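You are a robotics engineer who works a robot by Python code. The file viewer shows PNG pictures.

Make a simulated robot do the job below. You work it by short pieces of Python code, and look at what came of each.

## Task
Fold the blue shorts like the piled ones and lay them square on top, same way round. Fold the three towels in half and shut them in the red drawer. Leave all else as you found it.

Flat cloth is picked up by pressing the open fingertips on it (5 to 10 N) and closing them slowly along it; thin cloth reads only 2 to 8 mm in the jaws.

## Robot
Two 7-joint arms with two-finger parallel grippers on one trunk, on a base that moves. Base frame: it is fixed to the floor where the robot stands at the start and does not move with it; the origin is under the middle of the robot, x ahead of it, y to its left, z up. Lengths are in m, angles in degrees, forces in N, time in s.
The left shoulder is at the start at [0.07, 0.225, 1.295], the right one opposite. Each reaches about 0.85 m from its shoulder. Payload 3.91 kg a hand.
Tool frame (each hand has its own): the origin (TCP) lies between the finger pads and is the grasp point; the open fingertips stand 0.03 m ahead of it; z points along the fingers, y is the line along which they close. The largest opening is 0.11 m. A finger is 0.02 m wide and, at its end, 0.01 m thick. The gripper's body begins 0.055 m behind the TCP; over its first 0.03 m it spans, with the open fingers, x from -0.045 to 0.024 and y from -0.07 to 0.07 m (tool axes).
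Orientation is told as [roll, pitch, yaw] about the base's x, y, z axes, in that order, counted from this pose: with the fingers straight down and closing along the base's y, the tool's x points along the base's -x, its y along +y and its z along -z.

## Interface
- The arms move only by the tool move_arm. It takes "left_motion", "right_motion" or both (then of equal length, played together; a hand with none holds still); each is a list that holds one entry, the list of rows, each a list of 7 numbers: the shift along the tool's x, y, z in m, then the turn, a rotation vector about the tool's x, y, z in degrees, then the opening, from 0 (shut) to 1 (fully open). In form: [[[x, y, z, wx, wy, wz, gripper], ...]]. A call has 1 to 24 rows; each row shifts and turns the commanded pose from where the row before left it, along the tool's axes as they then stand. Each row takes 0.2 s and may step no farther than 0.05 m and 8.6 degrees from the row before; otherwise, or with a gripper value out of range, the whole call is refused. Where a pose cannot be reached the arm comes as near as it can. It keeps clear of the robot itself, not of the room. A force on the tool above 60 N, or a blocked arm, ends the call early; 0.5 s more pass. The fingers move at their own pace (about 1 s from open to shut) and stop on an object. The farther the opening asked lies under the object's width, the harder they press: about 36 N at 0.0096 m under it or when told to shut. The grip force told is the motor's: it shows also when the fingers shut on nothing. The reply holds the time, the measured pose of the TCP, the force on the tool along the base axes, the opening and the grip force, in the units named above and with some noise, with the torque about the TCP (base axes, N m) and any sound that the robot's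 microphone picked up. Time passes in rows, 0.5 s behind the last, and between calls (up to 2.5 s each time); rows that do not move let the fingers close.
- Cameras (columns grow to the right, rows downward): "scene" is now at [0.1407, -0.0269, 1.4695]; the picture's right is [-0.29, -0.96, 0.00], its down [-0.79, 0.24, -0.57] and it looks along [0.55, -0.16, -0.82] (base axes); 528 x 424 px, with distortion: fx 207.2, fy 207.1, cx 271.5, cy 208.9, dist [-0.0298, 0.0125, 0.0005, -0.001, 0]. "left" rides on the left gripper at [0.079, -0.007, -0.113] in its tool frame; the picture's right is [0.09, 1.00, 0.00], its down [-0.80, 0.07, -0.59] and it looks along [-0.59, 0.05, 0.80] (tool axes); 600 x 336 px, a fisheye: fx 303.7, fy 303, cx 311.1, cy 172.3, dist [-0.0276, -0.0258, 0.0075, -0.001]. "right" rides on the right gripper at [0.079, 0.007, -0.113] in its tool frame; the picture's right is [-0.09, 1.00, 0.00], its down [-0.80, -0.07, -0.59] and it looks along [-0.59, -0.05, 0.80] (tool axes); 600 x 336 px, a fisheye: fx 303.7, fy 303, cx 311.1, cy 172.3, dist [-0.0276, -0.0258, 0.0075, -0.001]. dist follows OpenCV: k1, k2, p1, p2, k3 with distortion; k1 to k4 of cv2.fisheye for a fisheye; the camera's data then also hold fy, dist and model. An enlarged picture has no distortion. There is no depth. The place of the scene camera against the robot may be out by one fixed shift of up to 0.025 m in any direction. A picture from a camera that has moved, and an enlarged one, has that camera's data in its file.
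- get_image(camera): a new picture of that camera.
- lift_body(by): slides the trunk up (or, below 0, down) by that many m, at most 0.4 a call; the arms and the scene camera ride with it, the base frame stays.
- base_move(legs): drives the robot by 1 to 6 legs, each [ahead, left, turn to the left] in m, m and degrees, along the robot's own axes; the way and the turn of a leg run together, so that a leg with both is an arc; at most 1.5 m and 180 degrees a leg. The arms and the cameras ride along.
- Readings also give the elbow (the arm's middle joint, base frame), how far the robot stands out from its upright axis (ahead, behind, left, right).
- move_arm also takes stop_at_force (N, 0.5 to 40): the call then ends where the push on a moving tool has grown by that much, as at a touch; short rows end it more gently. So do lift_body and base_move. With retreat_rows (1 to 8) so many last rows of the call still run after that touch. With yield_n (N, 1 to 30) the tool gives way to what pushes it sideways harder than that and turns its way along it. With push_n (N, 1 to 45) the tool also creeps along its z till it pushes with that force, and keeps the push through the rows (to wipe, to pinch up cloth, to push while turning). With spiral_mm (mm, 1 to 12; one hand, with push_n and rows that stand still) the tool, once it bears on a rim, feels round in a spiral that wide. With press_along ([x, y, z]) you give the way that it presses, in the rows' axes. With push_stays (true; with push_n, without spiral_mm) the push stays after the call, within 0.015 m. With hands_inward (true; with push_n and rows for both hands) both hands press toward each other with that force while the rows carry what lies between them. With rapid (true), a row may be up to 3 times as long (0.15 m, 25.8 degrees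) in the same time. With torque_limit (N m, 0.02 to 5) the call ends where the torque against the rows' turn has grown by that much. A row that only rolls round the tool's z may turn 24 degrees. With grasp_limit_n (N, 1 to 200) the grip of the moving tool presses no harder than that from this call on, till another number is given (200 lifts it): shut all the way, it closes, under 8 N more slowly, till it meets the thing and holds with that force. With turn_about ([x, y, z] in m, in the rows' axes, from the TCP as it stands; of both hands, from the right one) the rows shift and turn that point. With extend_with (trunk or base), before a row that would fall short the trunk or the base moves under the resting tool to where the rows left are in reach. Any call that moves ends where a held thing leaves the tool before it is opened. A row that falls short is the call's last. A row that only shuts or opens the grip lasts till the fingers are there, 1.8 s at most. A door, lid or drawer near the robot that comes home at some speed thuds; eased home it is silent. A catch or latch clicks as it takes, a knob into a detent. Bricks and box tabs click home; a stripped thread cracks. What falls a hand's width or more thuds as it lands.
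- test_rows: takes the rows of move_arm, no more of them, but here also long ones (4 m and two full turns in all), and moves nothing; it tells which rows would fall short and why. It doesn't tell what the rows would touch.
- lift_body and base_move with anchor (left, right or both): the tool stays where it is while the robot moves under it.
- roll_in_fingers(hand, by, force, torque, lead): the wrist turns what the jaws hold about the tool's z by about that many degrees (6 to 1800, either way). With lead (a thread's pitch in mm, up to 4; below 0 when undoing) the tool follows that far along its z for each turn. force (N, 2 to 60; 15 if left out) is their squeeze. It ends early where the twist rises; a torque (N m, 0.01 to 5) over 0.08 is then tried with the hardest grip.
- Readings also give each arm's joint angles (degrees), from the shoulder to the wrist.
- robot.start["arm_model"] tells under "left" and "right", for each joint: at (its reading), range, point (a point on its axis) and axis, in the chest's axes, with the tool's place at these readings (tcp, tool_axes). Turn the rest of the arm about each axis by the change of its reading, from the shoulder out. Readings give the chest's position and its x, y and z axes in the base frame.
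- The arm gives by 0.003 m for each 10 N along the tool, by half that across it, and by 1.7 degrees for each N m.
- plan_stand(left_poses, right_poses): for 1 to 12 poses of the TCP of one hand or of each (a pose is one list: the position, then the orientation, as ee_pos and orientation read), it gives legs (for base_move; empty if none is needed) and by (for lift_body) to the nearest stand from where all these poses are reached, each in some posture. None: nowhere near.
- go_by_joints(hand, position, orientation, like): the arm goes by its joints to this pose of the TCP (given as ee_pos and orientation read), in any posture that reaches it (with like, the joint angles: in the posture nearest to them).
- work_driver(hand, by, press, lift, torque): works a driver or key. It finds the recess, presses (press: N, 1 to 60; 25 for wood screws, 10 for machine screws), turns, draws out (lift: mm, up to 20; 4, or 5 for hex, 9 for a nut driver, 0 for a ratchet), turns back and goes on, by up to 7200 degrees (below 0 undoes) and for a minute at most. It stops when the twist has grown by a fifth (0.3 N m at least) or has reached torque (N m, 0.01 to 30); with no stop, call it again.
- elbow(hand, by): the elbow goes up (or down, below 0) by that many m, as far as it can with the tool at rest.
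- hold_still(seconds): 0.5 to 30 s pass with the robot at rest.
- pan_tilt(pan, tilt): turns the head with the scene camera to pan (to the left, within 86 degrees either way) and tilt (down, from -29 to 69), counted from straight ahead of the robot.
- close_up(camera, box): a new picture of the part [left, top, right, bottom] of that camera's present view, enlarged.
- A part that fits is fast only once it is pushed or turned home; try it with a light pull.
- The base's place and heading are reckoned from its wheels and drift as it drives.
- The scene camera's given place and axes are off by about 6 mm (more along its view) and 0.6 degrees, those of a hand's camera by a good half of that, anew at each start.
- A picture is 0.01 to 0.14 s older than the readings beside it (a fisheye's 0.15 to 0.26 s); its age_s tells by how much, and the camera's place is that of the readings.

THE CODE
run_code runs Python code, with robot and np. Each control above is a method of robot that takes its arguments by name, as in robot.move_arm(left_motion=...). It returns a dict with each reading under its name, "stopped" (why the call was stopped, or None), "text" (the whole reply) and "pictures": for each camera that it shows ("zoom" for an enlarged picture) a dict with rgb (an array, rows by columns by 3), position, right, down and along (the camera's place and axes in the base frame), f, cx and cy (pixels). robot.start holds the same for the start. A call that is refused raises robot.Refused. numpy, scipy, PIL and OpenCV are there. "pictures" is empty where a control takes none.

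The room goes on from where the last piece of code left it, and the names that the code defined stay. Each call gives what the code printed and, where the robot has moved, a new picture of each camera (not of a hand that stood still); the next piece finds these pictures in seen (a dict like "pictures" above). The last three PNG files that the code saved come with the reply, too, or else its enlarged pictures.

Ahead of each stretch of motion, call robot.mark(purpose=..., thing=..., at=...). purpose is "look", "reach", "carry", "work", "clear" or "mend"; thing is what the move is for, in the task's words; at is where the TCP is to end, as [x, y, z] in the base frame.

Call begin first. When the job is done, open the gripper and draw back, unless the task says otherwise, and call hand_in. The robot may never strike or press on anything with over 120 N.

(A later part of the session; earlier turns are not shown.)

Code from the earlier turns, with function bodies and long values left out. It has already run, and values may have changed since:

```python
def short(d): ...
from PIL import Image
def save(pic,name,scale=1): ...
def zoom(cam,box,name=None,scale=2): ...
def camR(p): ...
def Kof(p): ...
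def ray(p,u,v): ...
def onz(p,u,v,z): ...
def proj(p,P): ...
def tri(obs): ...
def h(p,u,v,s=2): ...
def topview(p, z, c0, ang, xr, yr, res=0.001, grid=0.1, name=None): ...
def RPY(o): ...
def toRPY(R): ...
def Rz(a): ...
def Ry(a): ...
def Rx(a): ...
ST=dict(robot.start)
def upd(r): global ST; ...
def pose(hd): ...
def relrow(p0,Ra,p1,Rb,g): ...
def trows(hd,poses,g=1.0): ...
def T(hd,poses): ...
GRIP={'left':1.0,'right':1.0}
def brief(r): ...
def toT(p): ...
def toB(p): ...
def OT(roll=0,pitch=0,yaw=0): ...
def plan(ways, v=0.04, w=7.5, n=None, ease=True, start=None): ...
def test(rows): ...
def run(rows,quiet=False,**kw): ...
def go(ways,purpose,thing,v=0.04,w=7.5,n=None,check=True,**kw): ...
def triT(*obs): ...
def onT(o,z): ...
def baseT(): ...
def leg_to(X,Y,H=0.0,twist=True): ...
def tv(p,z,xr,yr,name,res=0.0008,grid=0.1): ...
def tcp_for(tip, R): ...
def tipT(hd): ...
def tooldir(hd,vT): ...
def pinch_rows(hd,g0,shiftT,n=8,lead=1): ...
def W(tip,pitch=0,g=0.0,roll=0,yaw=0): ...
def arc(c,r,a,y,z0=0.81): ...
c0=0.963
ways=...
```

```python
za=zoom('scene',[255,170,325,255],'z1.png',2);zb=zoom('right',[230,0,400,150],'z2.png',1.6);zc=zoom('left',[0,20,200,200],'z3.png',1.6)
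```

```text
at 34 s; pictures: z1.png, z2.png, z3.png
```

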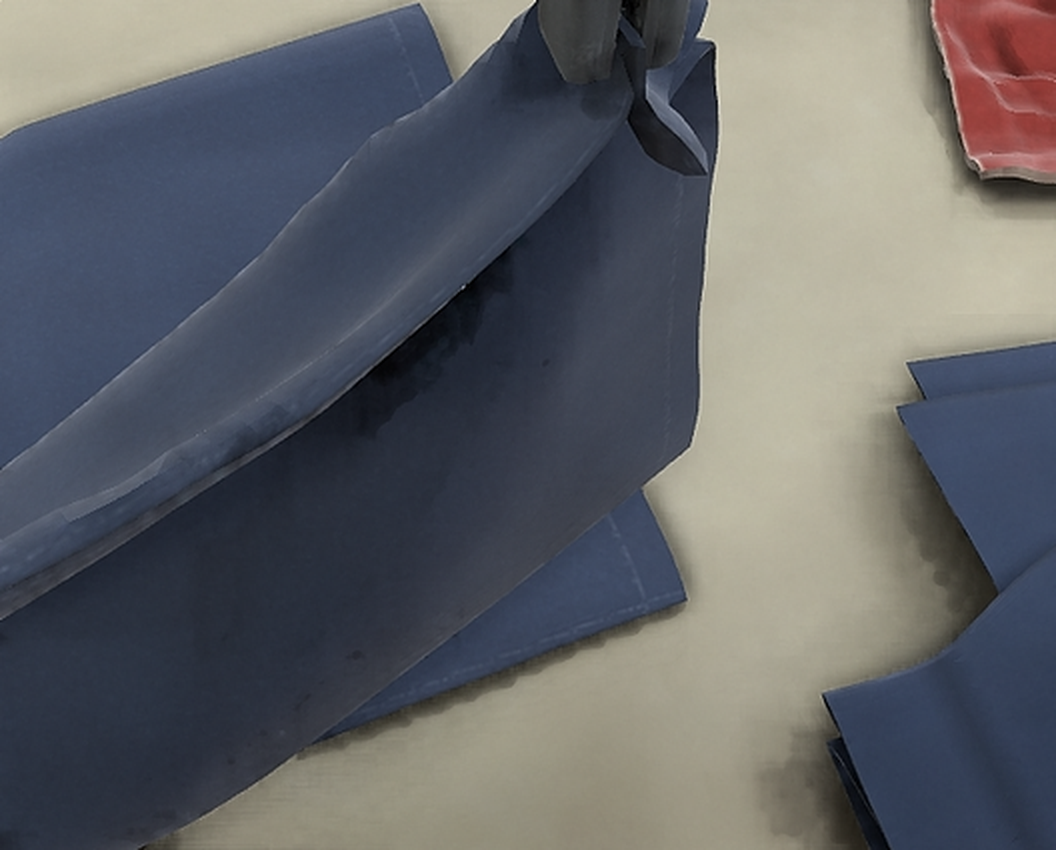

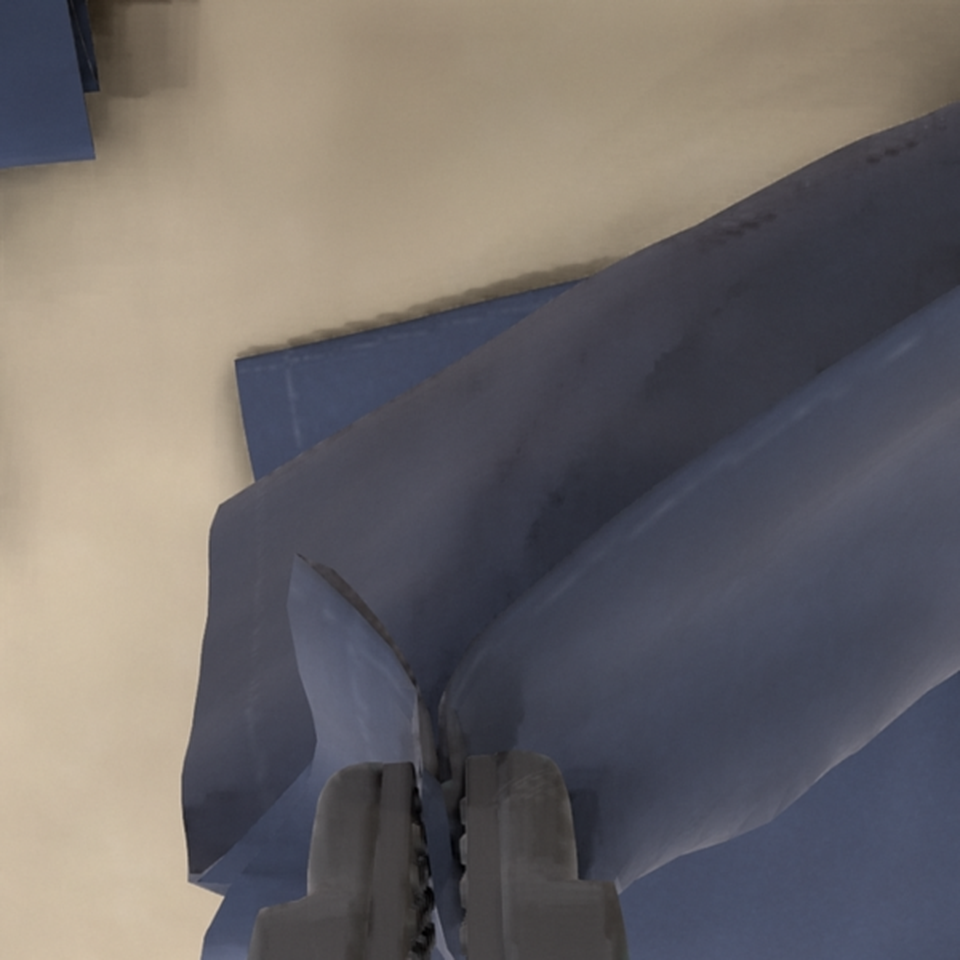

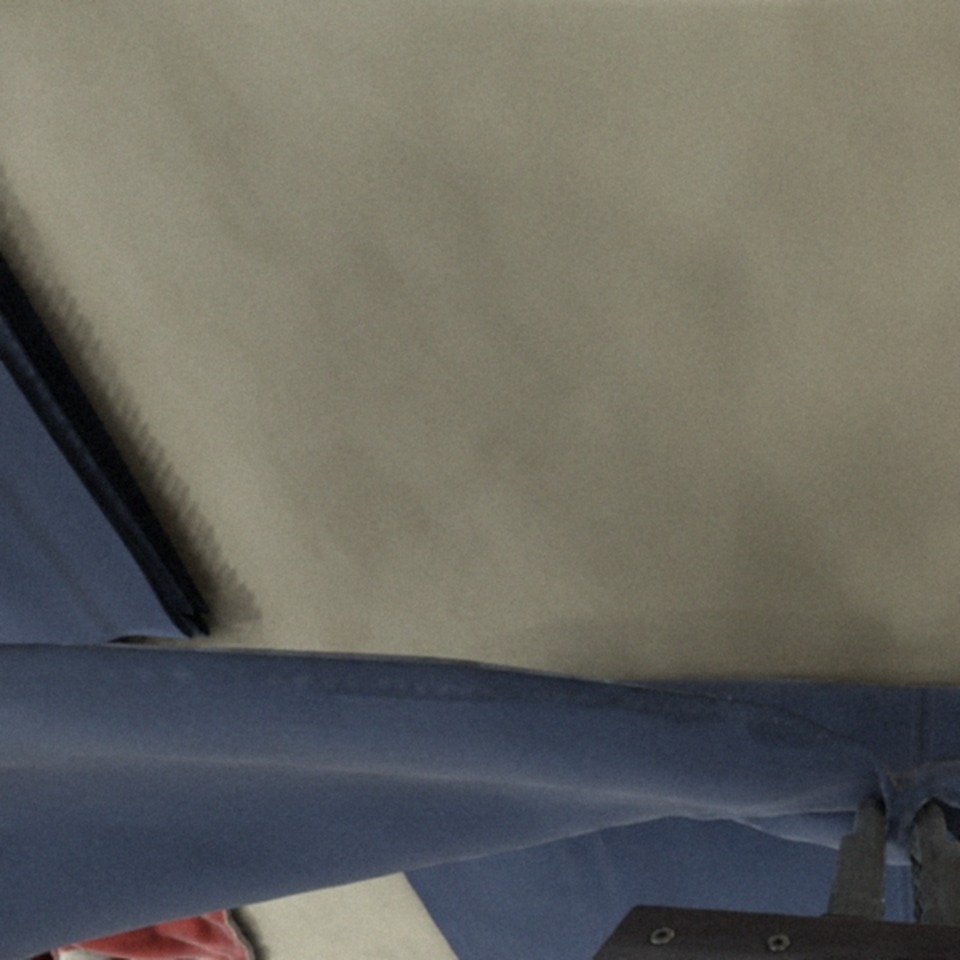

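```python
print('corner',onT(h(za,687,601),0.803),onT(h(zb,235,360,1.6),0.803))
print('pile corner',onT(h(za,823,694),0.823),onT(h(zb,94,159,1.6),0.823))
print('sil',triT(h(za,690,447),h(zb,218,507,1.6)))
print('tab',triT(h(za,705,175),h(zb,298,555,1.6)))
p,R=pose('right'); w=ST['right_gripper_width']
for P in ([0.007,w/2,0.03],[0.007,w/2+0.01,0.03],[0.007,-w/2,0.03]):
    X=p+R@np.array(P); print(proj(za,X)*2+.5,proj(zb,X)*1.6+.3)
print(toT(za['position']),toT(zb['position']))
```

```text
corner [ 1.0083 -0.29    0.803 ] [ 1.     -0.2955  0.803 ]
pile corner [ 0.9558 -0.3117  0.823 ] [ 0.949  -0.3178  0.823 ]
sil (array([ 1.0193, -0.2892,  0.8792]), array([0.0048, 0.0048]))
tab (array([ 0.9706, -0.2445,  1.0749]), array([0.0059, 0.0059]))
[[654.6194 109.1959]] [[465.7872 770.9624]]
[[610.705  118.9957]] [[557.7992 763.6939]]
[[673.4042 105.004 ]] [[426.4022 774.0737]]
[ 0.7214 -0.0837  1.4098] [ 0.919  -0.2284  1.2246]
at 34 s; pictures: none, as the robot has not moved
```

```python
ways={'left':[W(arc(c0,rr,a,0.115),p) for rr,a,p in((0.175,80,7),(0.172,62,12),(0.165,45,18))],
      'right':[W(arc(c0,rr,a,-0.238),p) for rr,a,p in((0.297,78,0),(0.297,62,0),(0.292,46,0))]}
r=go(ways,'mend','blue shorts',v=0.025,w=6)
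print(tipT('left'),tipT('right'))
zoom('scene',[135,120,325,290],'z1.png',2);za=zoom('scene',[240,180,320,260],'z2.png',2)
```

```text
{'clock': 37.1, 'stopped': None, 'robot x, y, heading': [0.5107, -0.2769, -22.5], 'chest position': [0.518, -0.2809, 1.2344]}
left T [1.083  0.1144 0.9576] rpyT [-0.1 17.6 -0.2] F [-0.8, -0.2, 0.7] w 0.01 32.1 q [109.1, 21.8, -126.7, 79.0, -75.9, 36.8, 140.5] elb [0.9227 0.2642 1.316 ]
right T [ 1.1656 -0.2379  1.0508] rpyT [-0.1  0.  -0.2] F [-0.3, -0.6, 0.2] w 0.0043 35.8 q [122.8, 19.8, -132.6, 76.7, -67.6, 36.3, 142.8] elb [ 0.8989 -0.3706  1.379 ]
>> left joints allow a turn about the tool's z of: [320.0, -30.0]
>> right joints allow a turn about the tool's z of: [30.0, -320.0]
[1.0796 0.1144 0.9272] [ 1.1656 -0.238   1.0208]
at 37 s; pictures: scene, right, left, z1.png, z2.png
```

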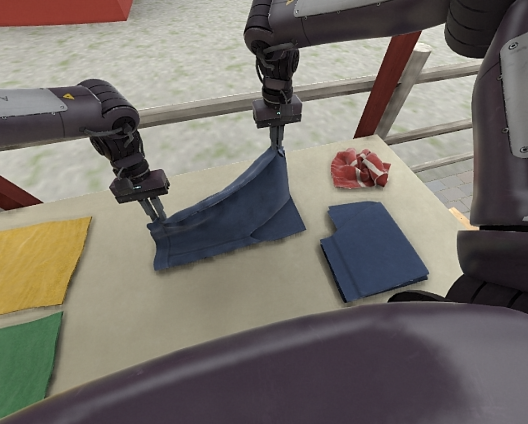

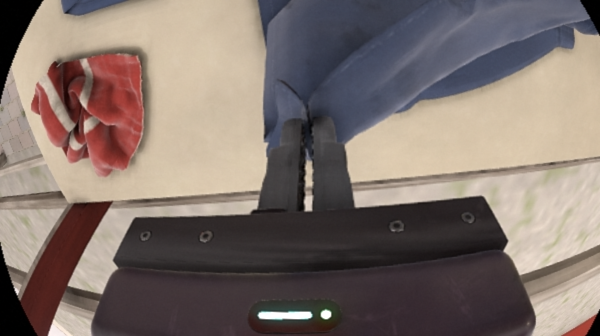

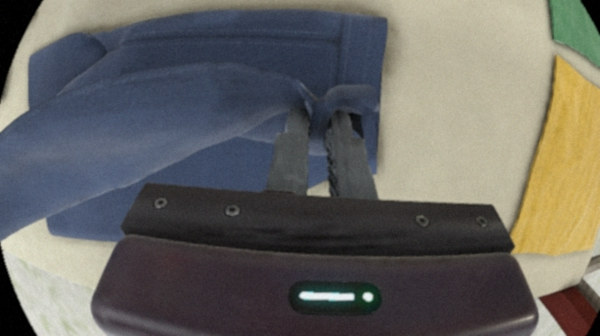

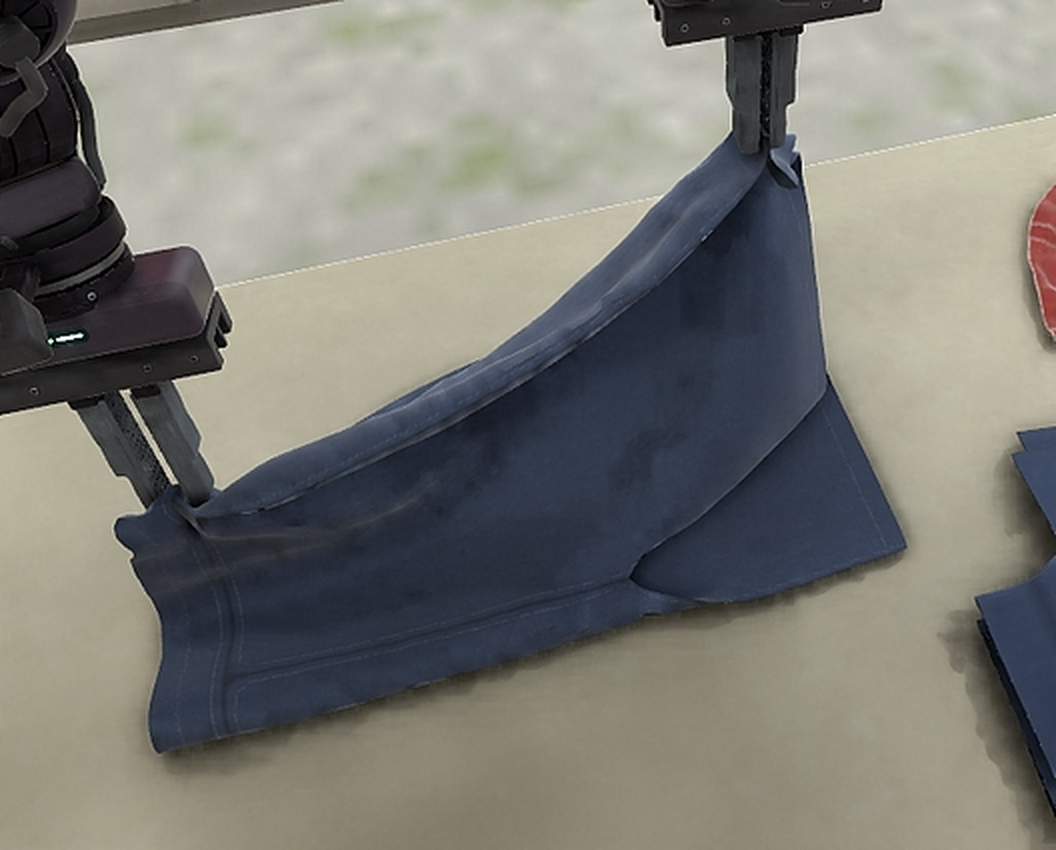

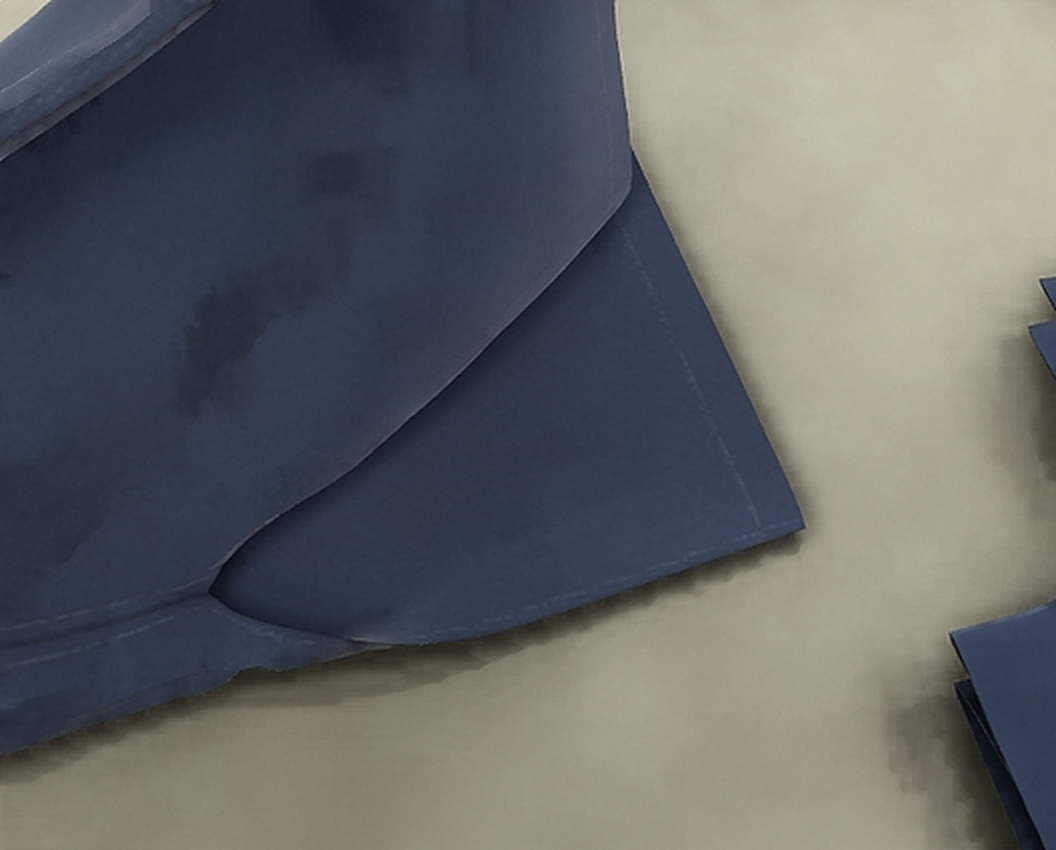

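```python
zb=zoom('right',[170,0,430,60],'z1.png',1.8);zc=zoom('left',[0,20,160,200],'z3.png',1.6)
```

```text
at 37 s; pictures: z1.png, z3.png
```

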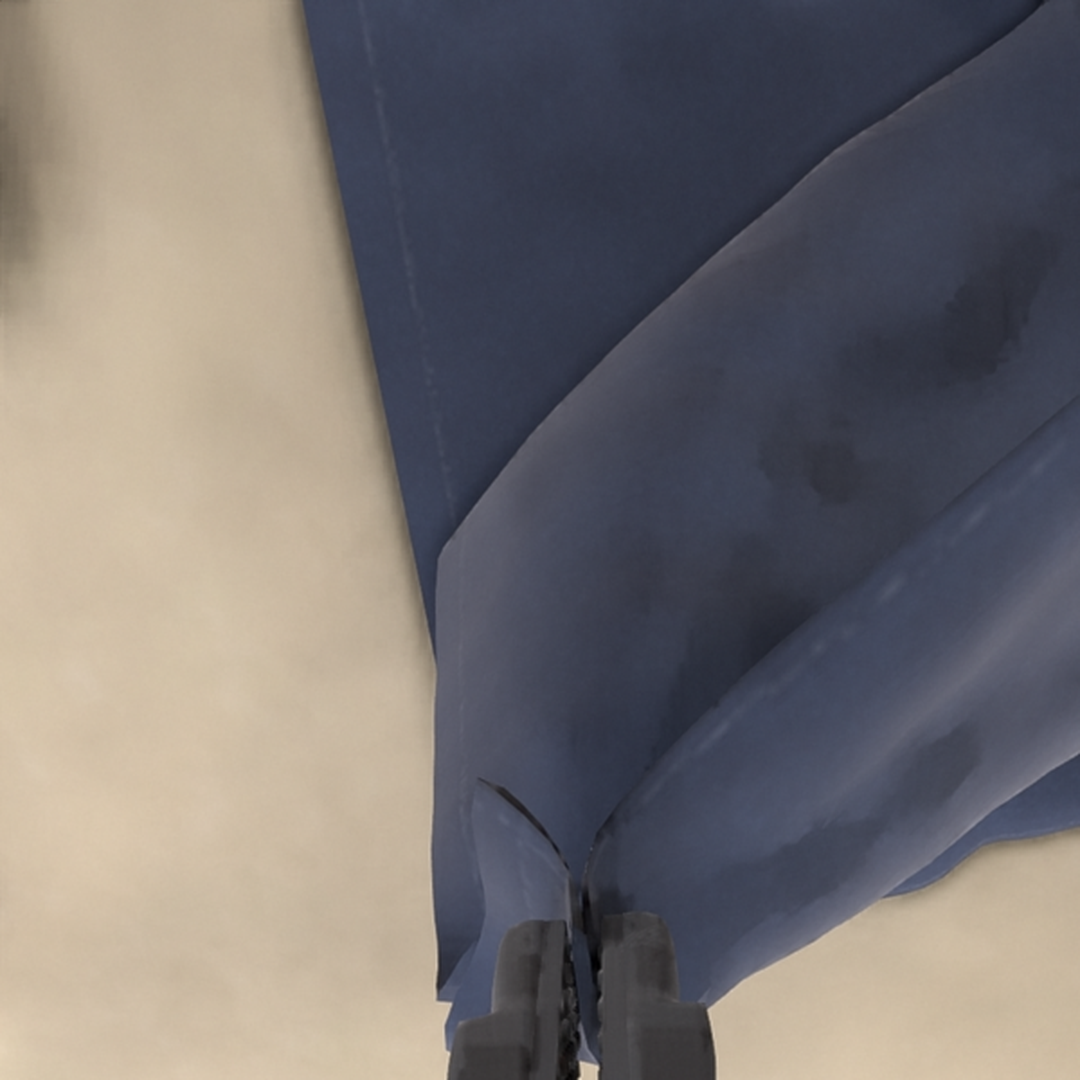

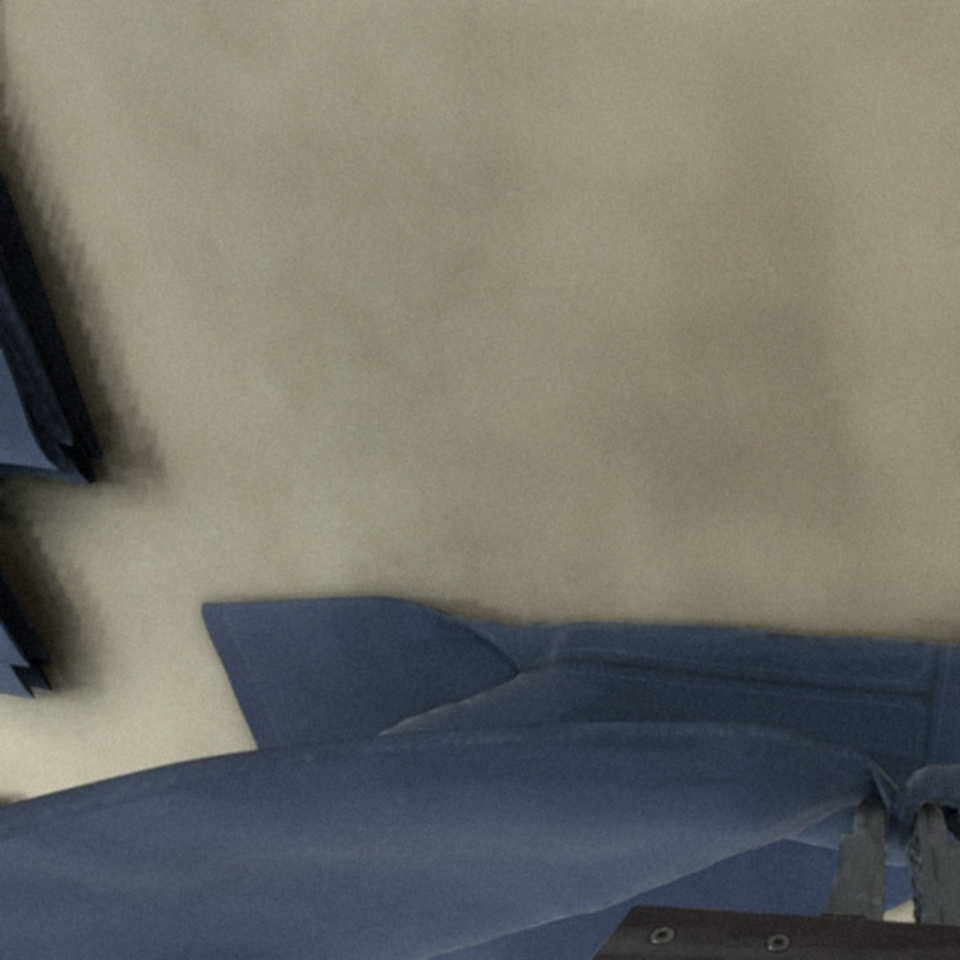

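```python
ways={'left':[W([1.03,0.115,0.963],12),W([0.968,0.115,0.982],5),W([0.995,0.115,0.945],9),W([1.05,0.115,0.895],17),W([1.105,0.115,0.848],26)],
      'right':[W([1.085,-0.238,1.082],0),W([0.972,-0.238,1.108],0),W([1.015,-0.238,1.057],0),W([1.12,-0.238,0.962],0),W([1.222,-0.238,0.865],1)]}
rows=plan(ways,v=0.03,w=6);print(len(rows['left']))
r=go(ways,'mend','blue shorts',v=0.03,w=6)
print(tipT('left'),tipT('right'))
zoom('scene',[135,150,325,290],'z1.png',2)
tv(robot.get_image(camera='scene')['pictures']['scene'],0.808,(0.9,1.4),(-0.45,0.3),'top.png',res=0.0007,grid=0.05);
```

```text
21
{'clock': 42.9, 'stopped': None, 'robot x, y, heading': [0.5107, -0.2769, -22.5], 'chest position': [0.5186, -0.2811, 1.2413]}
left T [1.1125 0.1147 0.878 ] rpyT [-0.2 26.2  0.1] F [0.3, -1.7, 0.3] w 0.01 32.0 q [93.4, 3.4, -141.4, 46.2, -75.9, 54.4, 125.9] elb [0.9503 0.1728 1.244 ]
right T [ 1.2235 -0.2381  0.8945] rpyT [-0.2  0.8  0.4] F [0.3, 0.2, 1.1] w 0.0043 36.5 q [92.6, 9.2, -125.1, 41.6, -67.9, 27.2, 126.5] elb [ 0.9491 -0.3148  1.244 ]
>> left joints allow a turn about the tool's z of: [300.0, -50.0]
>> right joints allow a turn about the tool's z of: [60.0, -310.0]
[1.1046 0.1145 0.8484] [ 1.223  -0.2382  0.8645]
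at 43 s; pictures: scene, right, left, z1.png, top.png
```

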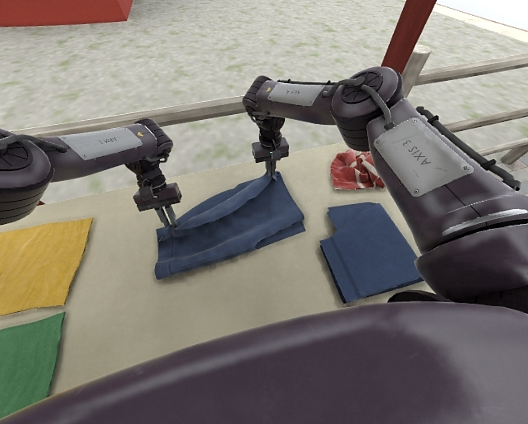

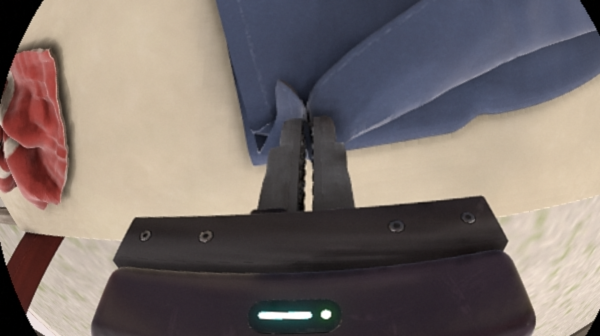

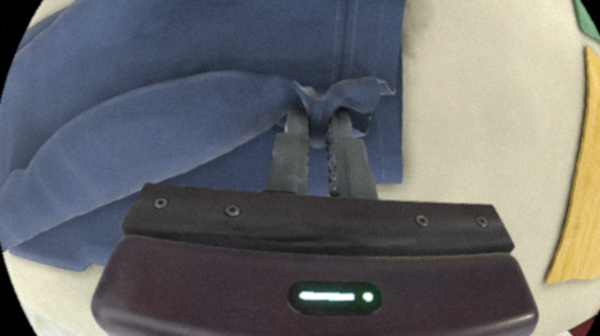

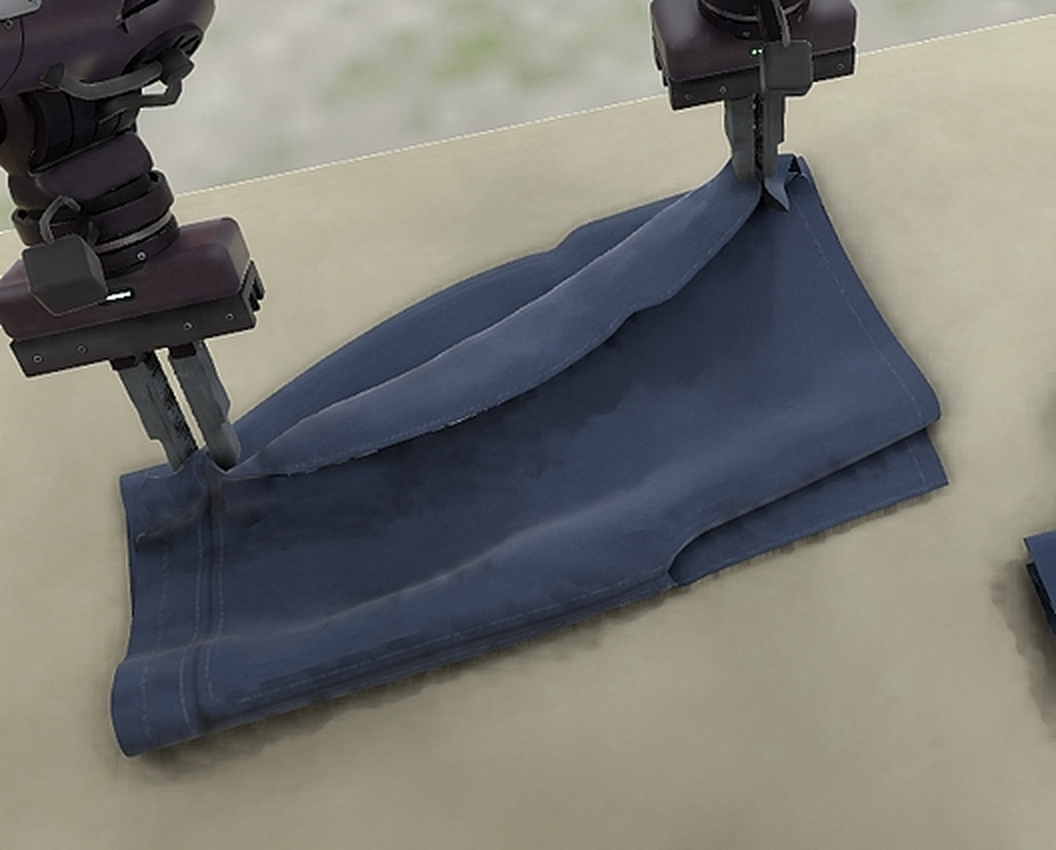

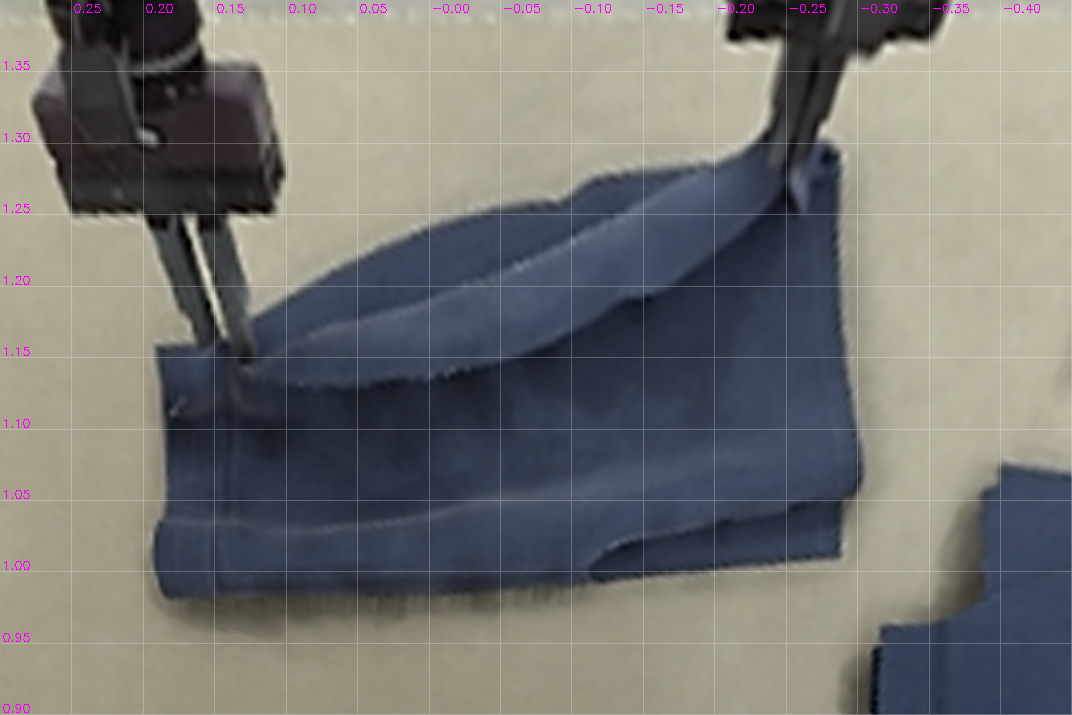

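```python
ways={'left':[W([1.108,0.123,0.850],26,0.45),W([1.11,0.133,0.853],26,0.55),W([1.11,0.14,0.90],15,0.55),W([1.08,0.14,0.94],0,0.55)],
      'right':[W([1.225,-0.246,0.866],1,0.45),W([1.226,-0.256,0.868],1,0.55),W([1.226,-0.258,0.91],-3,0.55),W([1.21,-0.24,0.94],-10,0.55)]}
rows0={hd:[[0,0,0,0,0,0,g] for g in (0.3,0.55)] for hd in ways}
GRIP.update(left=0.55,right=0.55)
ways={k:[(p,R,0.55) for p,R,g in v] for k,v in ways.items()}
rows=plan(ways,v=0.02,w=6)
rows={k:rows0[k]+rows[k] for k in rows};print(test(rows),len(rows['left']))
robot.mark(purpose='clear',thing='blue shorts',at=[float(x) for x in ways['right'][-1][0]])
r=run(rows)
zoom('scene',[135,150,325,290],'z1.png',2)
tv(robot.get_image(camera='scene')['pictures']['scene'],0.808,(0.9,1.4),(-0.45,0.3),'top.png',res=0.0007,grid=0.05);
```

```text
every row is in reach 10
{'clock': 46.8, 'stopped': None, 'robot x, y, heading': [0.5107, -0.2769, -22.5], 'chest position': [0.518, -0.2807, 1.2408]}
left T [1.0797 0.1403 0.9696] rpyT [ 0.1  0.3 -0.1] F [0.5, -0.5, -0.1] w 0.061 0.1 q [113.4, 37.0, -123.4, 99.1, -68.6, 15.3, 149.4] elb [0.8834 0.3345 1.33  ]
right T [ 1.2105 -0.2404  0.9711] rpyT [ 0.1 -9.6 -0.3] F [0.4, 0.1, -1.1] w 0.061 0.0 q [103.0, 25.2, -115.4, 69.7, -68.1, 10.8, 136.4] elb [ 0.9242 -0.3947  1.295 ]
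>> left joints allow a turn about the tool's z of: [330.0, -20.0]
>> right joints allow a turn about the tool's z of: [40.0, -320.0]
at 47 s; pictures: scene, right, left, z1.png, top.png
```

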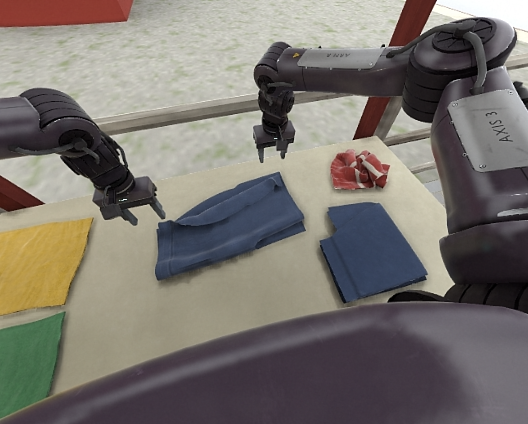

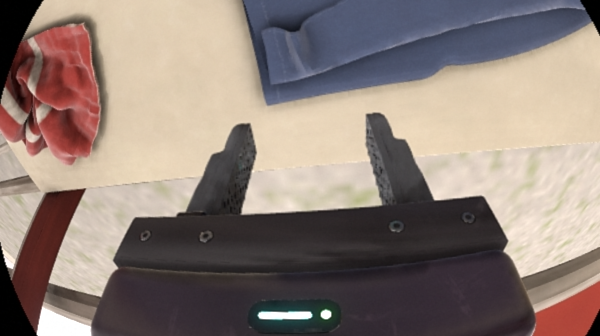

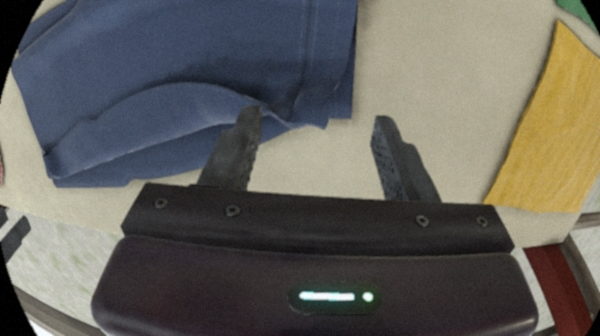

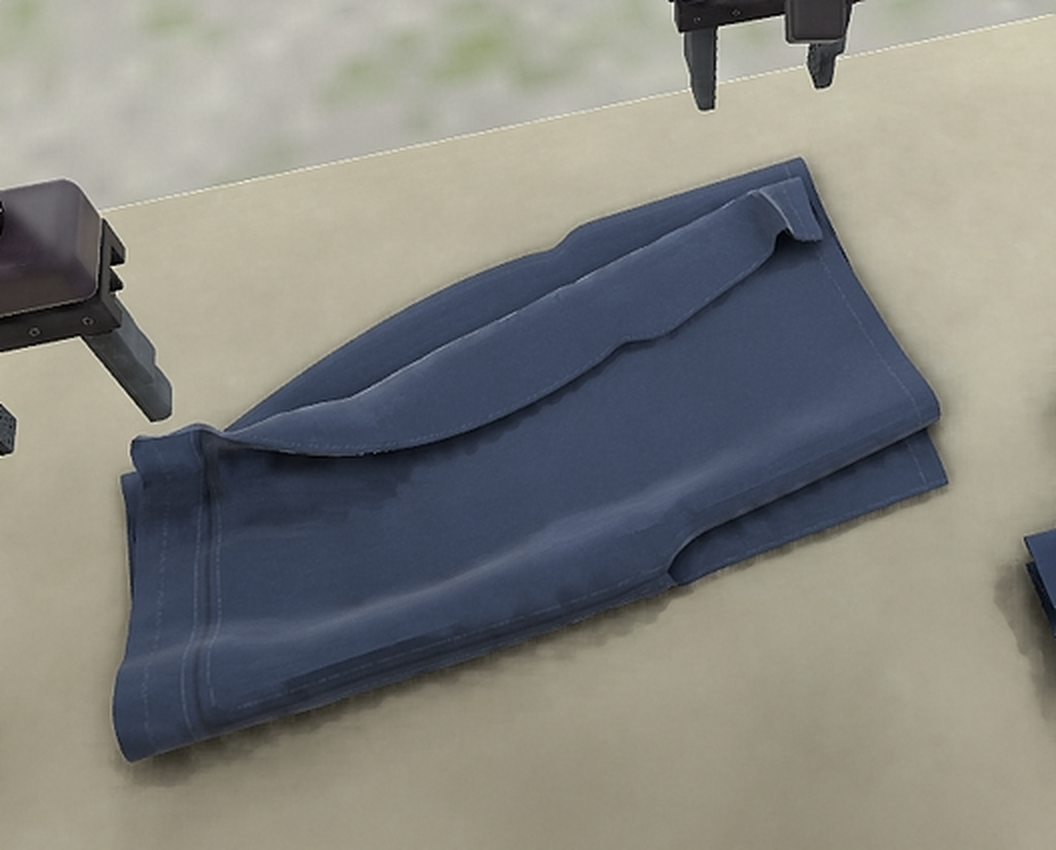

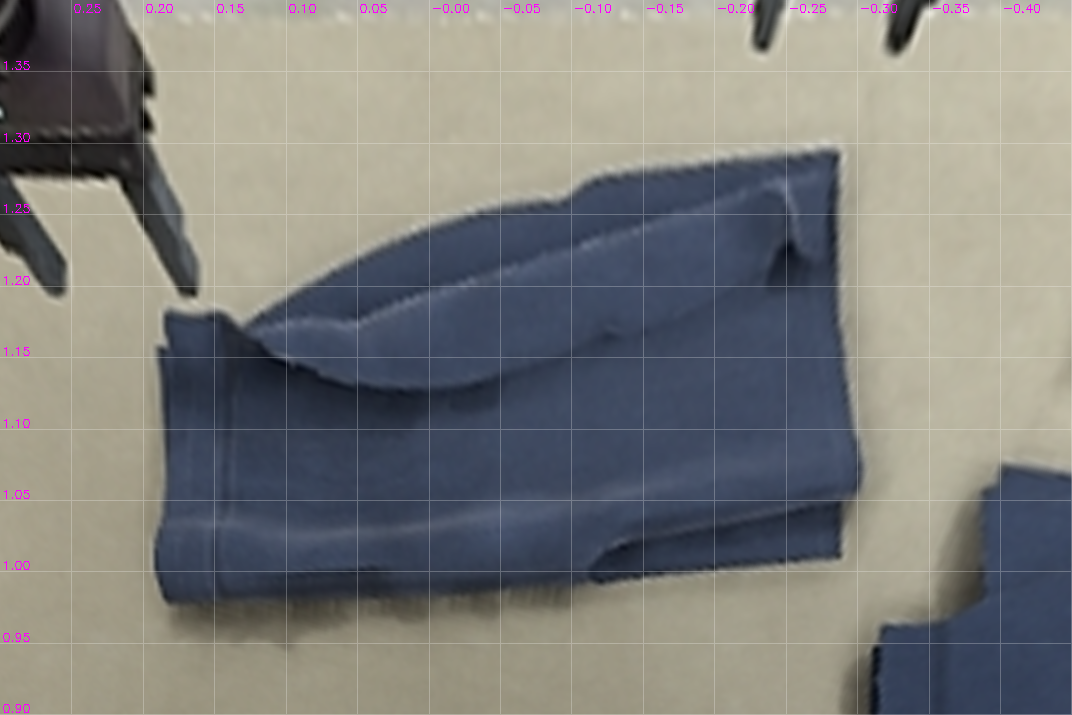

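```python
ways={'left':[W([1.088,0.03,0.88],0,0.9,yaw=10),W([1.09,-0.013,0.822],0,1.0,yaw=15)],
      'right':[W([1.165,-0.225,0.88],-3,0.9,yaw=10),W([1.143,-0.22,0.822],0,1.0,yaw=15)]}
r=go(ways,'mend','blue shorts',v=0.035,w=7)
if r:
    r=run({hd:[[0,0,0,0,0,0,1.0]]*6 for hd in ways},push_n=5)
print(tipT('left'),tipT('right'))
```

```text
{'clock': 49.6, 'stopped': None, 'robot x, y, heading': [0.5107, -0.2769, -22.5], 'chest position': [0.5179, -0.2815, 1.245]}
left T [ 1.0922 -0.0132  0.8519] rpyT [ 0.3 -0.2 15.2] F [-0.2, 0.5, 0.1] w 0.1083 0.1 q [89.4, 11.4, -114.6, 76.3, -66.0, 4.7, 171.2] elb [0.9473 0.2084 1.234 ]
right T [ 1.1439 -0.2204  0.8514] rpyT [ 0.2 -0.4 15.1] F [0.2, 0.1, 0.5] w 0.108 0.0 q [92.9, 22.2, -122.0, 72.2, -60.5, 11.3, 127.3] elb [ 0.9345 -0.3806  1.249 ]
>> left joints allow a turn about the tool's z of: [360.0, -10.0]
>> right joints allow a turn about the tool's z of: [50.0, -310.0]
{'clock': 51.2, 'stopped': None, 'robot x, y, heading': [0.5107, -0.2769, -22.5], 'chest position': [0.5179, -0.2815, 1.245]}
left T [ 1.0918 -0.0136  0.8404] rpyT [ 0.3 -0.1 15.1] F [0.1, 1.1, -0.6] w 0.1083 0.0 q [88.1, 10.8, -115.0, 75.0, -65.1, 4.0, 170.6] elb [0.9471 0.2061 1.227 ]
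right T [ 1.1438 -0.2202  0.8431] rpyT [ 0.1 -0.4 15.1] F [1.0, 1.1, 1.2] w 0.108 0.0 q [91.9, 21.8, -122.2, 71.2, -59.9, 11.0, 127.0] elb [ 0.9356 -0.378   1.244 ]
>> left_mean force: [0.06, 0.44, -0.14]
>> right_mean force: [1.39, 0.81, 0.7]
>> left joints allow a turn about the tool's z of: [360.0, -10.0]
>> right joints allow a turn about the tool's z of: [60.0, -310.0]
[ 1.0918 -0.0134  0.8104] [ 1.144  -0.2201  0.8131]
at 51 s; pictures: scene, right, left
```

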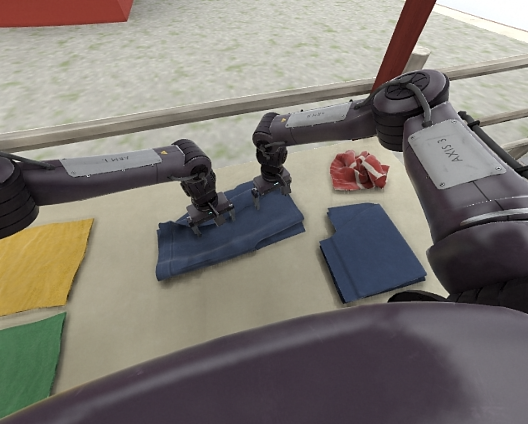

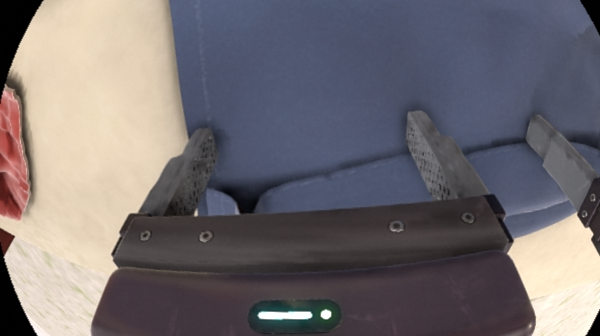

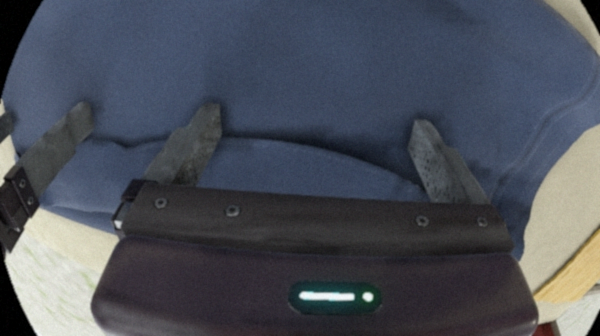

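```python
dv=np.array([np.cos(np.radians(15)),np.sin(np.radians(15)),0])
L0=np.array([1.0918,-0.0134,0.811]);R0_=np.array([1.144,-0.220,0.811])
def Wc(tip,pitch,g,yaw=0,roll=0):
    R=OT(roll,pitch,yaw); dz=0.006*abs(R[2,0]); return (toB(np.array(tip)+[0,0,dz])-0.03*R[:,2],R,g)
ways={'left':[Wc(L0+dv*s,p,1.0,15) for s,p in((0.02,0),(0.105,-6))],
      'right':[Wc(R0_+dv*s,p,1.0,15) for s,p in((0.02,0),(0.105,-8))]}
r=go(ways,'mend','blue shorts',v=0.014,w=7)
zoom('scene',[135,150,325,290],'z1.png',2)
```

```text
{'clock': 54.2, 'stopped': None, 'robot x, y, heading': [0.5107, -0.2769, -22.5], 'chest position': [0.5184, -0.2815, 1.2419]}
left T [1.1896 0.0136 0.8418] rpyT [-0.3 -6.  14.8] F [-1.3, 2.0, 0.9] w 0.1083 0.0 q [86.1, 5.2, -115.5, 52.1, -63.8, 6.8, 155.5] elb [0.9488 0.1764 1.213 ]
right T [ 1.2412 -0.1948  0.8411] rpyT [-0.3 -7.7 15.1] F [0.9, -0.4, 1.5] w 0.108 0.0 q [86.5, 7.0, -123.5, 41.7, -55.9, 18.1, 118.5] elb [ 0.9486 -0.3031  1.213 ]
>> left joints allow a turn about the tool's z of: [350.0, -180.0]
>> right joints allow a turn about the tool's z of: [230.0, -310.0]
at 54 s; pictures: scene, right, left, z1.png
```

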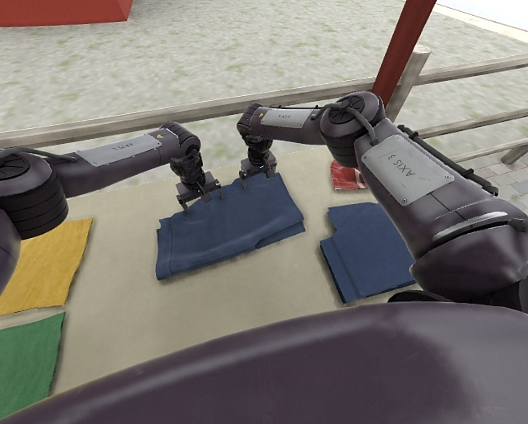

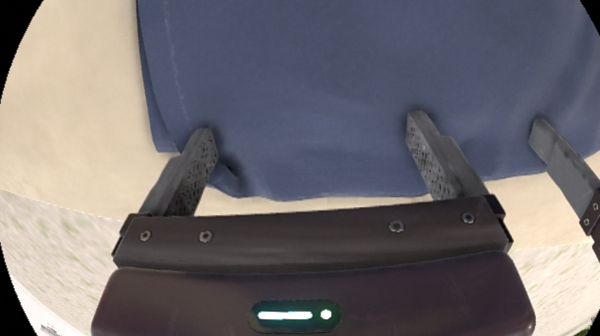

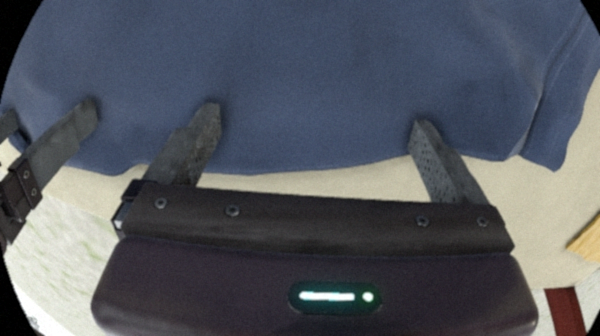

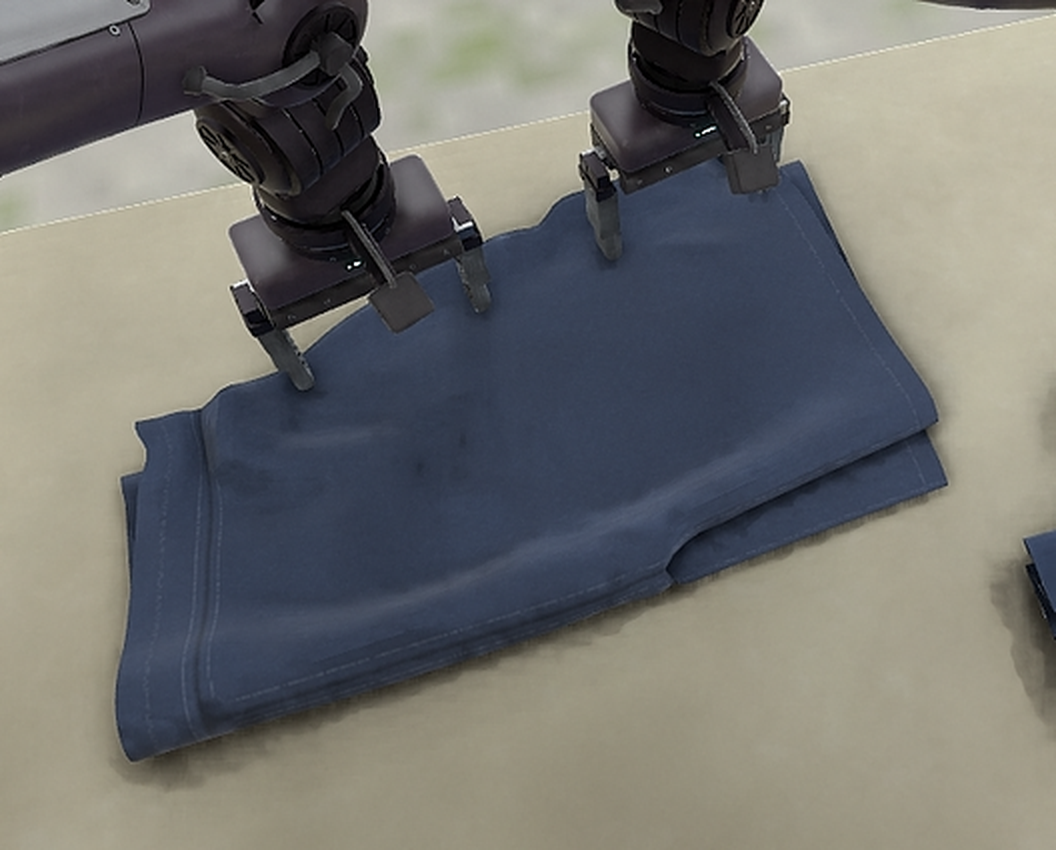

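```python
ways={'left':[Wc([1.19,0.015,0.85],-6,0.9,12),Wc([1.10,0.02,0.91],-8,0.7,5),Wc([1.03,0.0,0.92],-8,0.55,0)],
      'right':[Wc([1.243,-0.195,0.85],-9,0.9,12),Wc([1.24,-0.17,0.90],-13,0.7,5),Wc([1.235,-0.14,0.92],-15,0.55,0)]}
r=go(ways,'reach','blue shorts',v=0.035,w=7)
s4=zoom('scene',[135,150,325,290],'z1.png',2)
P4={c:robot.get_image(camera=c)['pictures'][c] for c in('scene','left','right')}
Image.fromarray(np.vstack([tv(P4[c],0.808,(0.93,1.35),(-0.45,0.3),None,res=0.0008,grid=0.05) for c in P4])).save('top.png')
```

```text
{'clock': 57.7, 'stopped': None, 'robot x, y, heading': [0.5107, -0.2769, -22.5], 'chest position': [0.5179, -0.2807, 1.2354]}
left T [ 1.0255 -0.0012  0.95  ] rpyT [ 0.3 -8.   0.1] F [-0.5, 0.5, 0.4] w 0.0594 0.0 q [99.4, 23.8, -104.6, 107.7, -76.5, -3.4, 173.4] elb [0.9289 0.2701 1.277 ]
right T [ 1.227  -0.14    0.9511] rpyT [  0.5 -15.   -0.3] F [0.2, -0.2, 0.9] w 0.0621 0.1 q [98.4, 12.5, -111.9, 63.3, -65.7, 4.3, 143.3] elb [ 0.9455 -0.3293  1.271 ]
>> left joints allow a turn about the tool's z of: [360.0, 0.0]
>> right joints allow a turn about the tool's z of: [40.0, -340.0]
at 58 s; pictures: scene, right, left, z1.png, top.png
```

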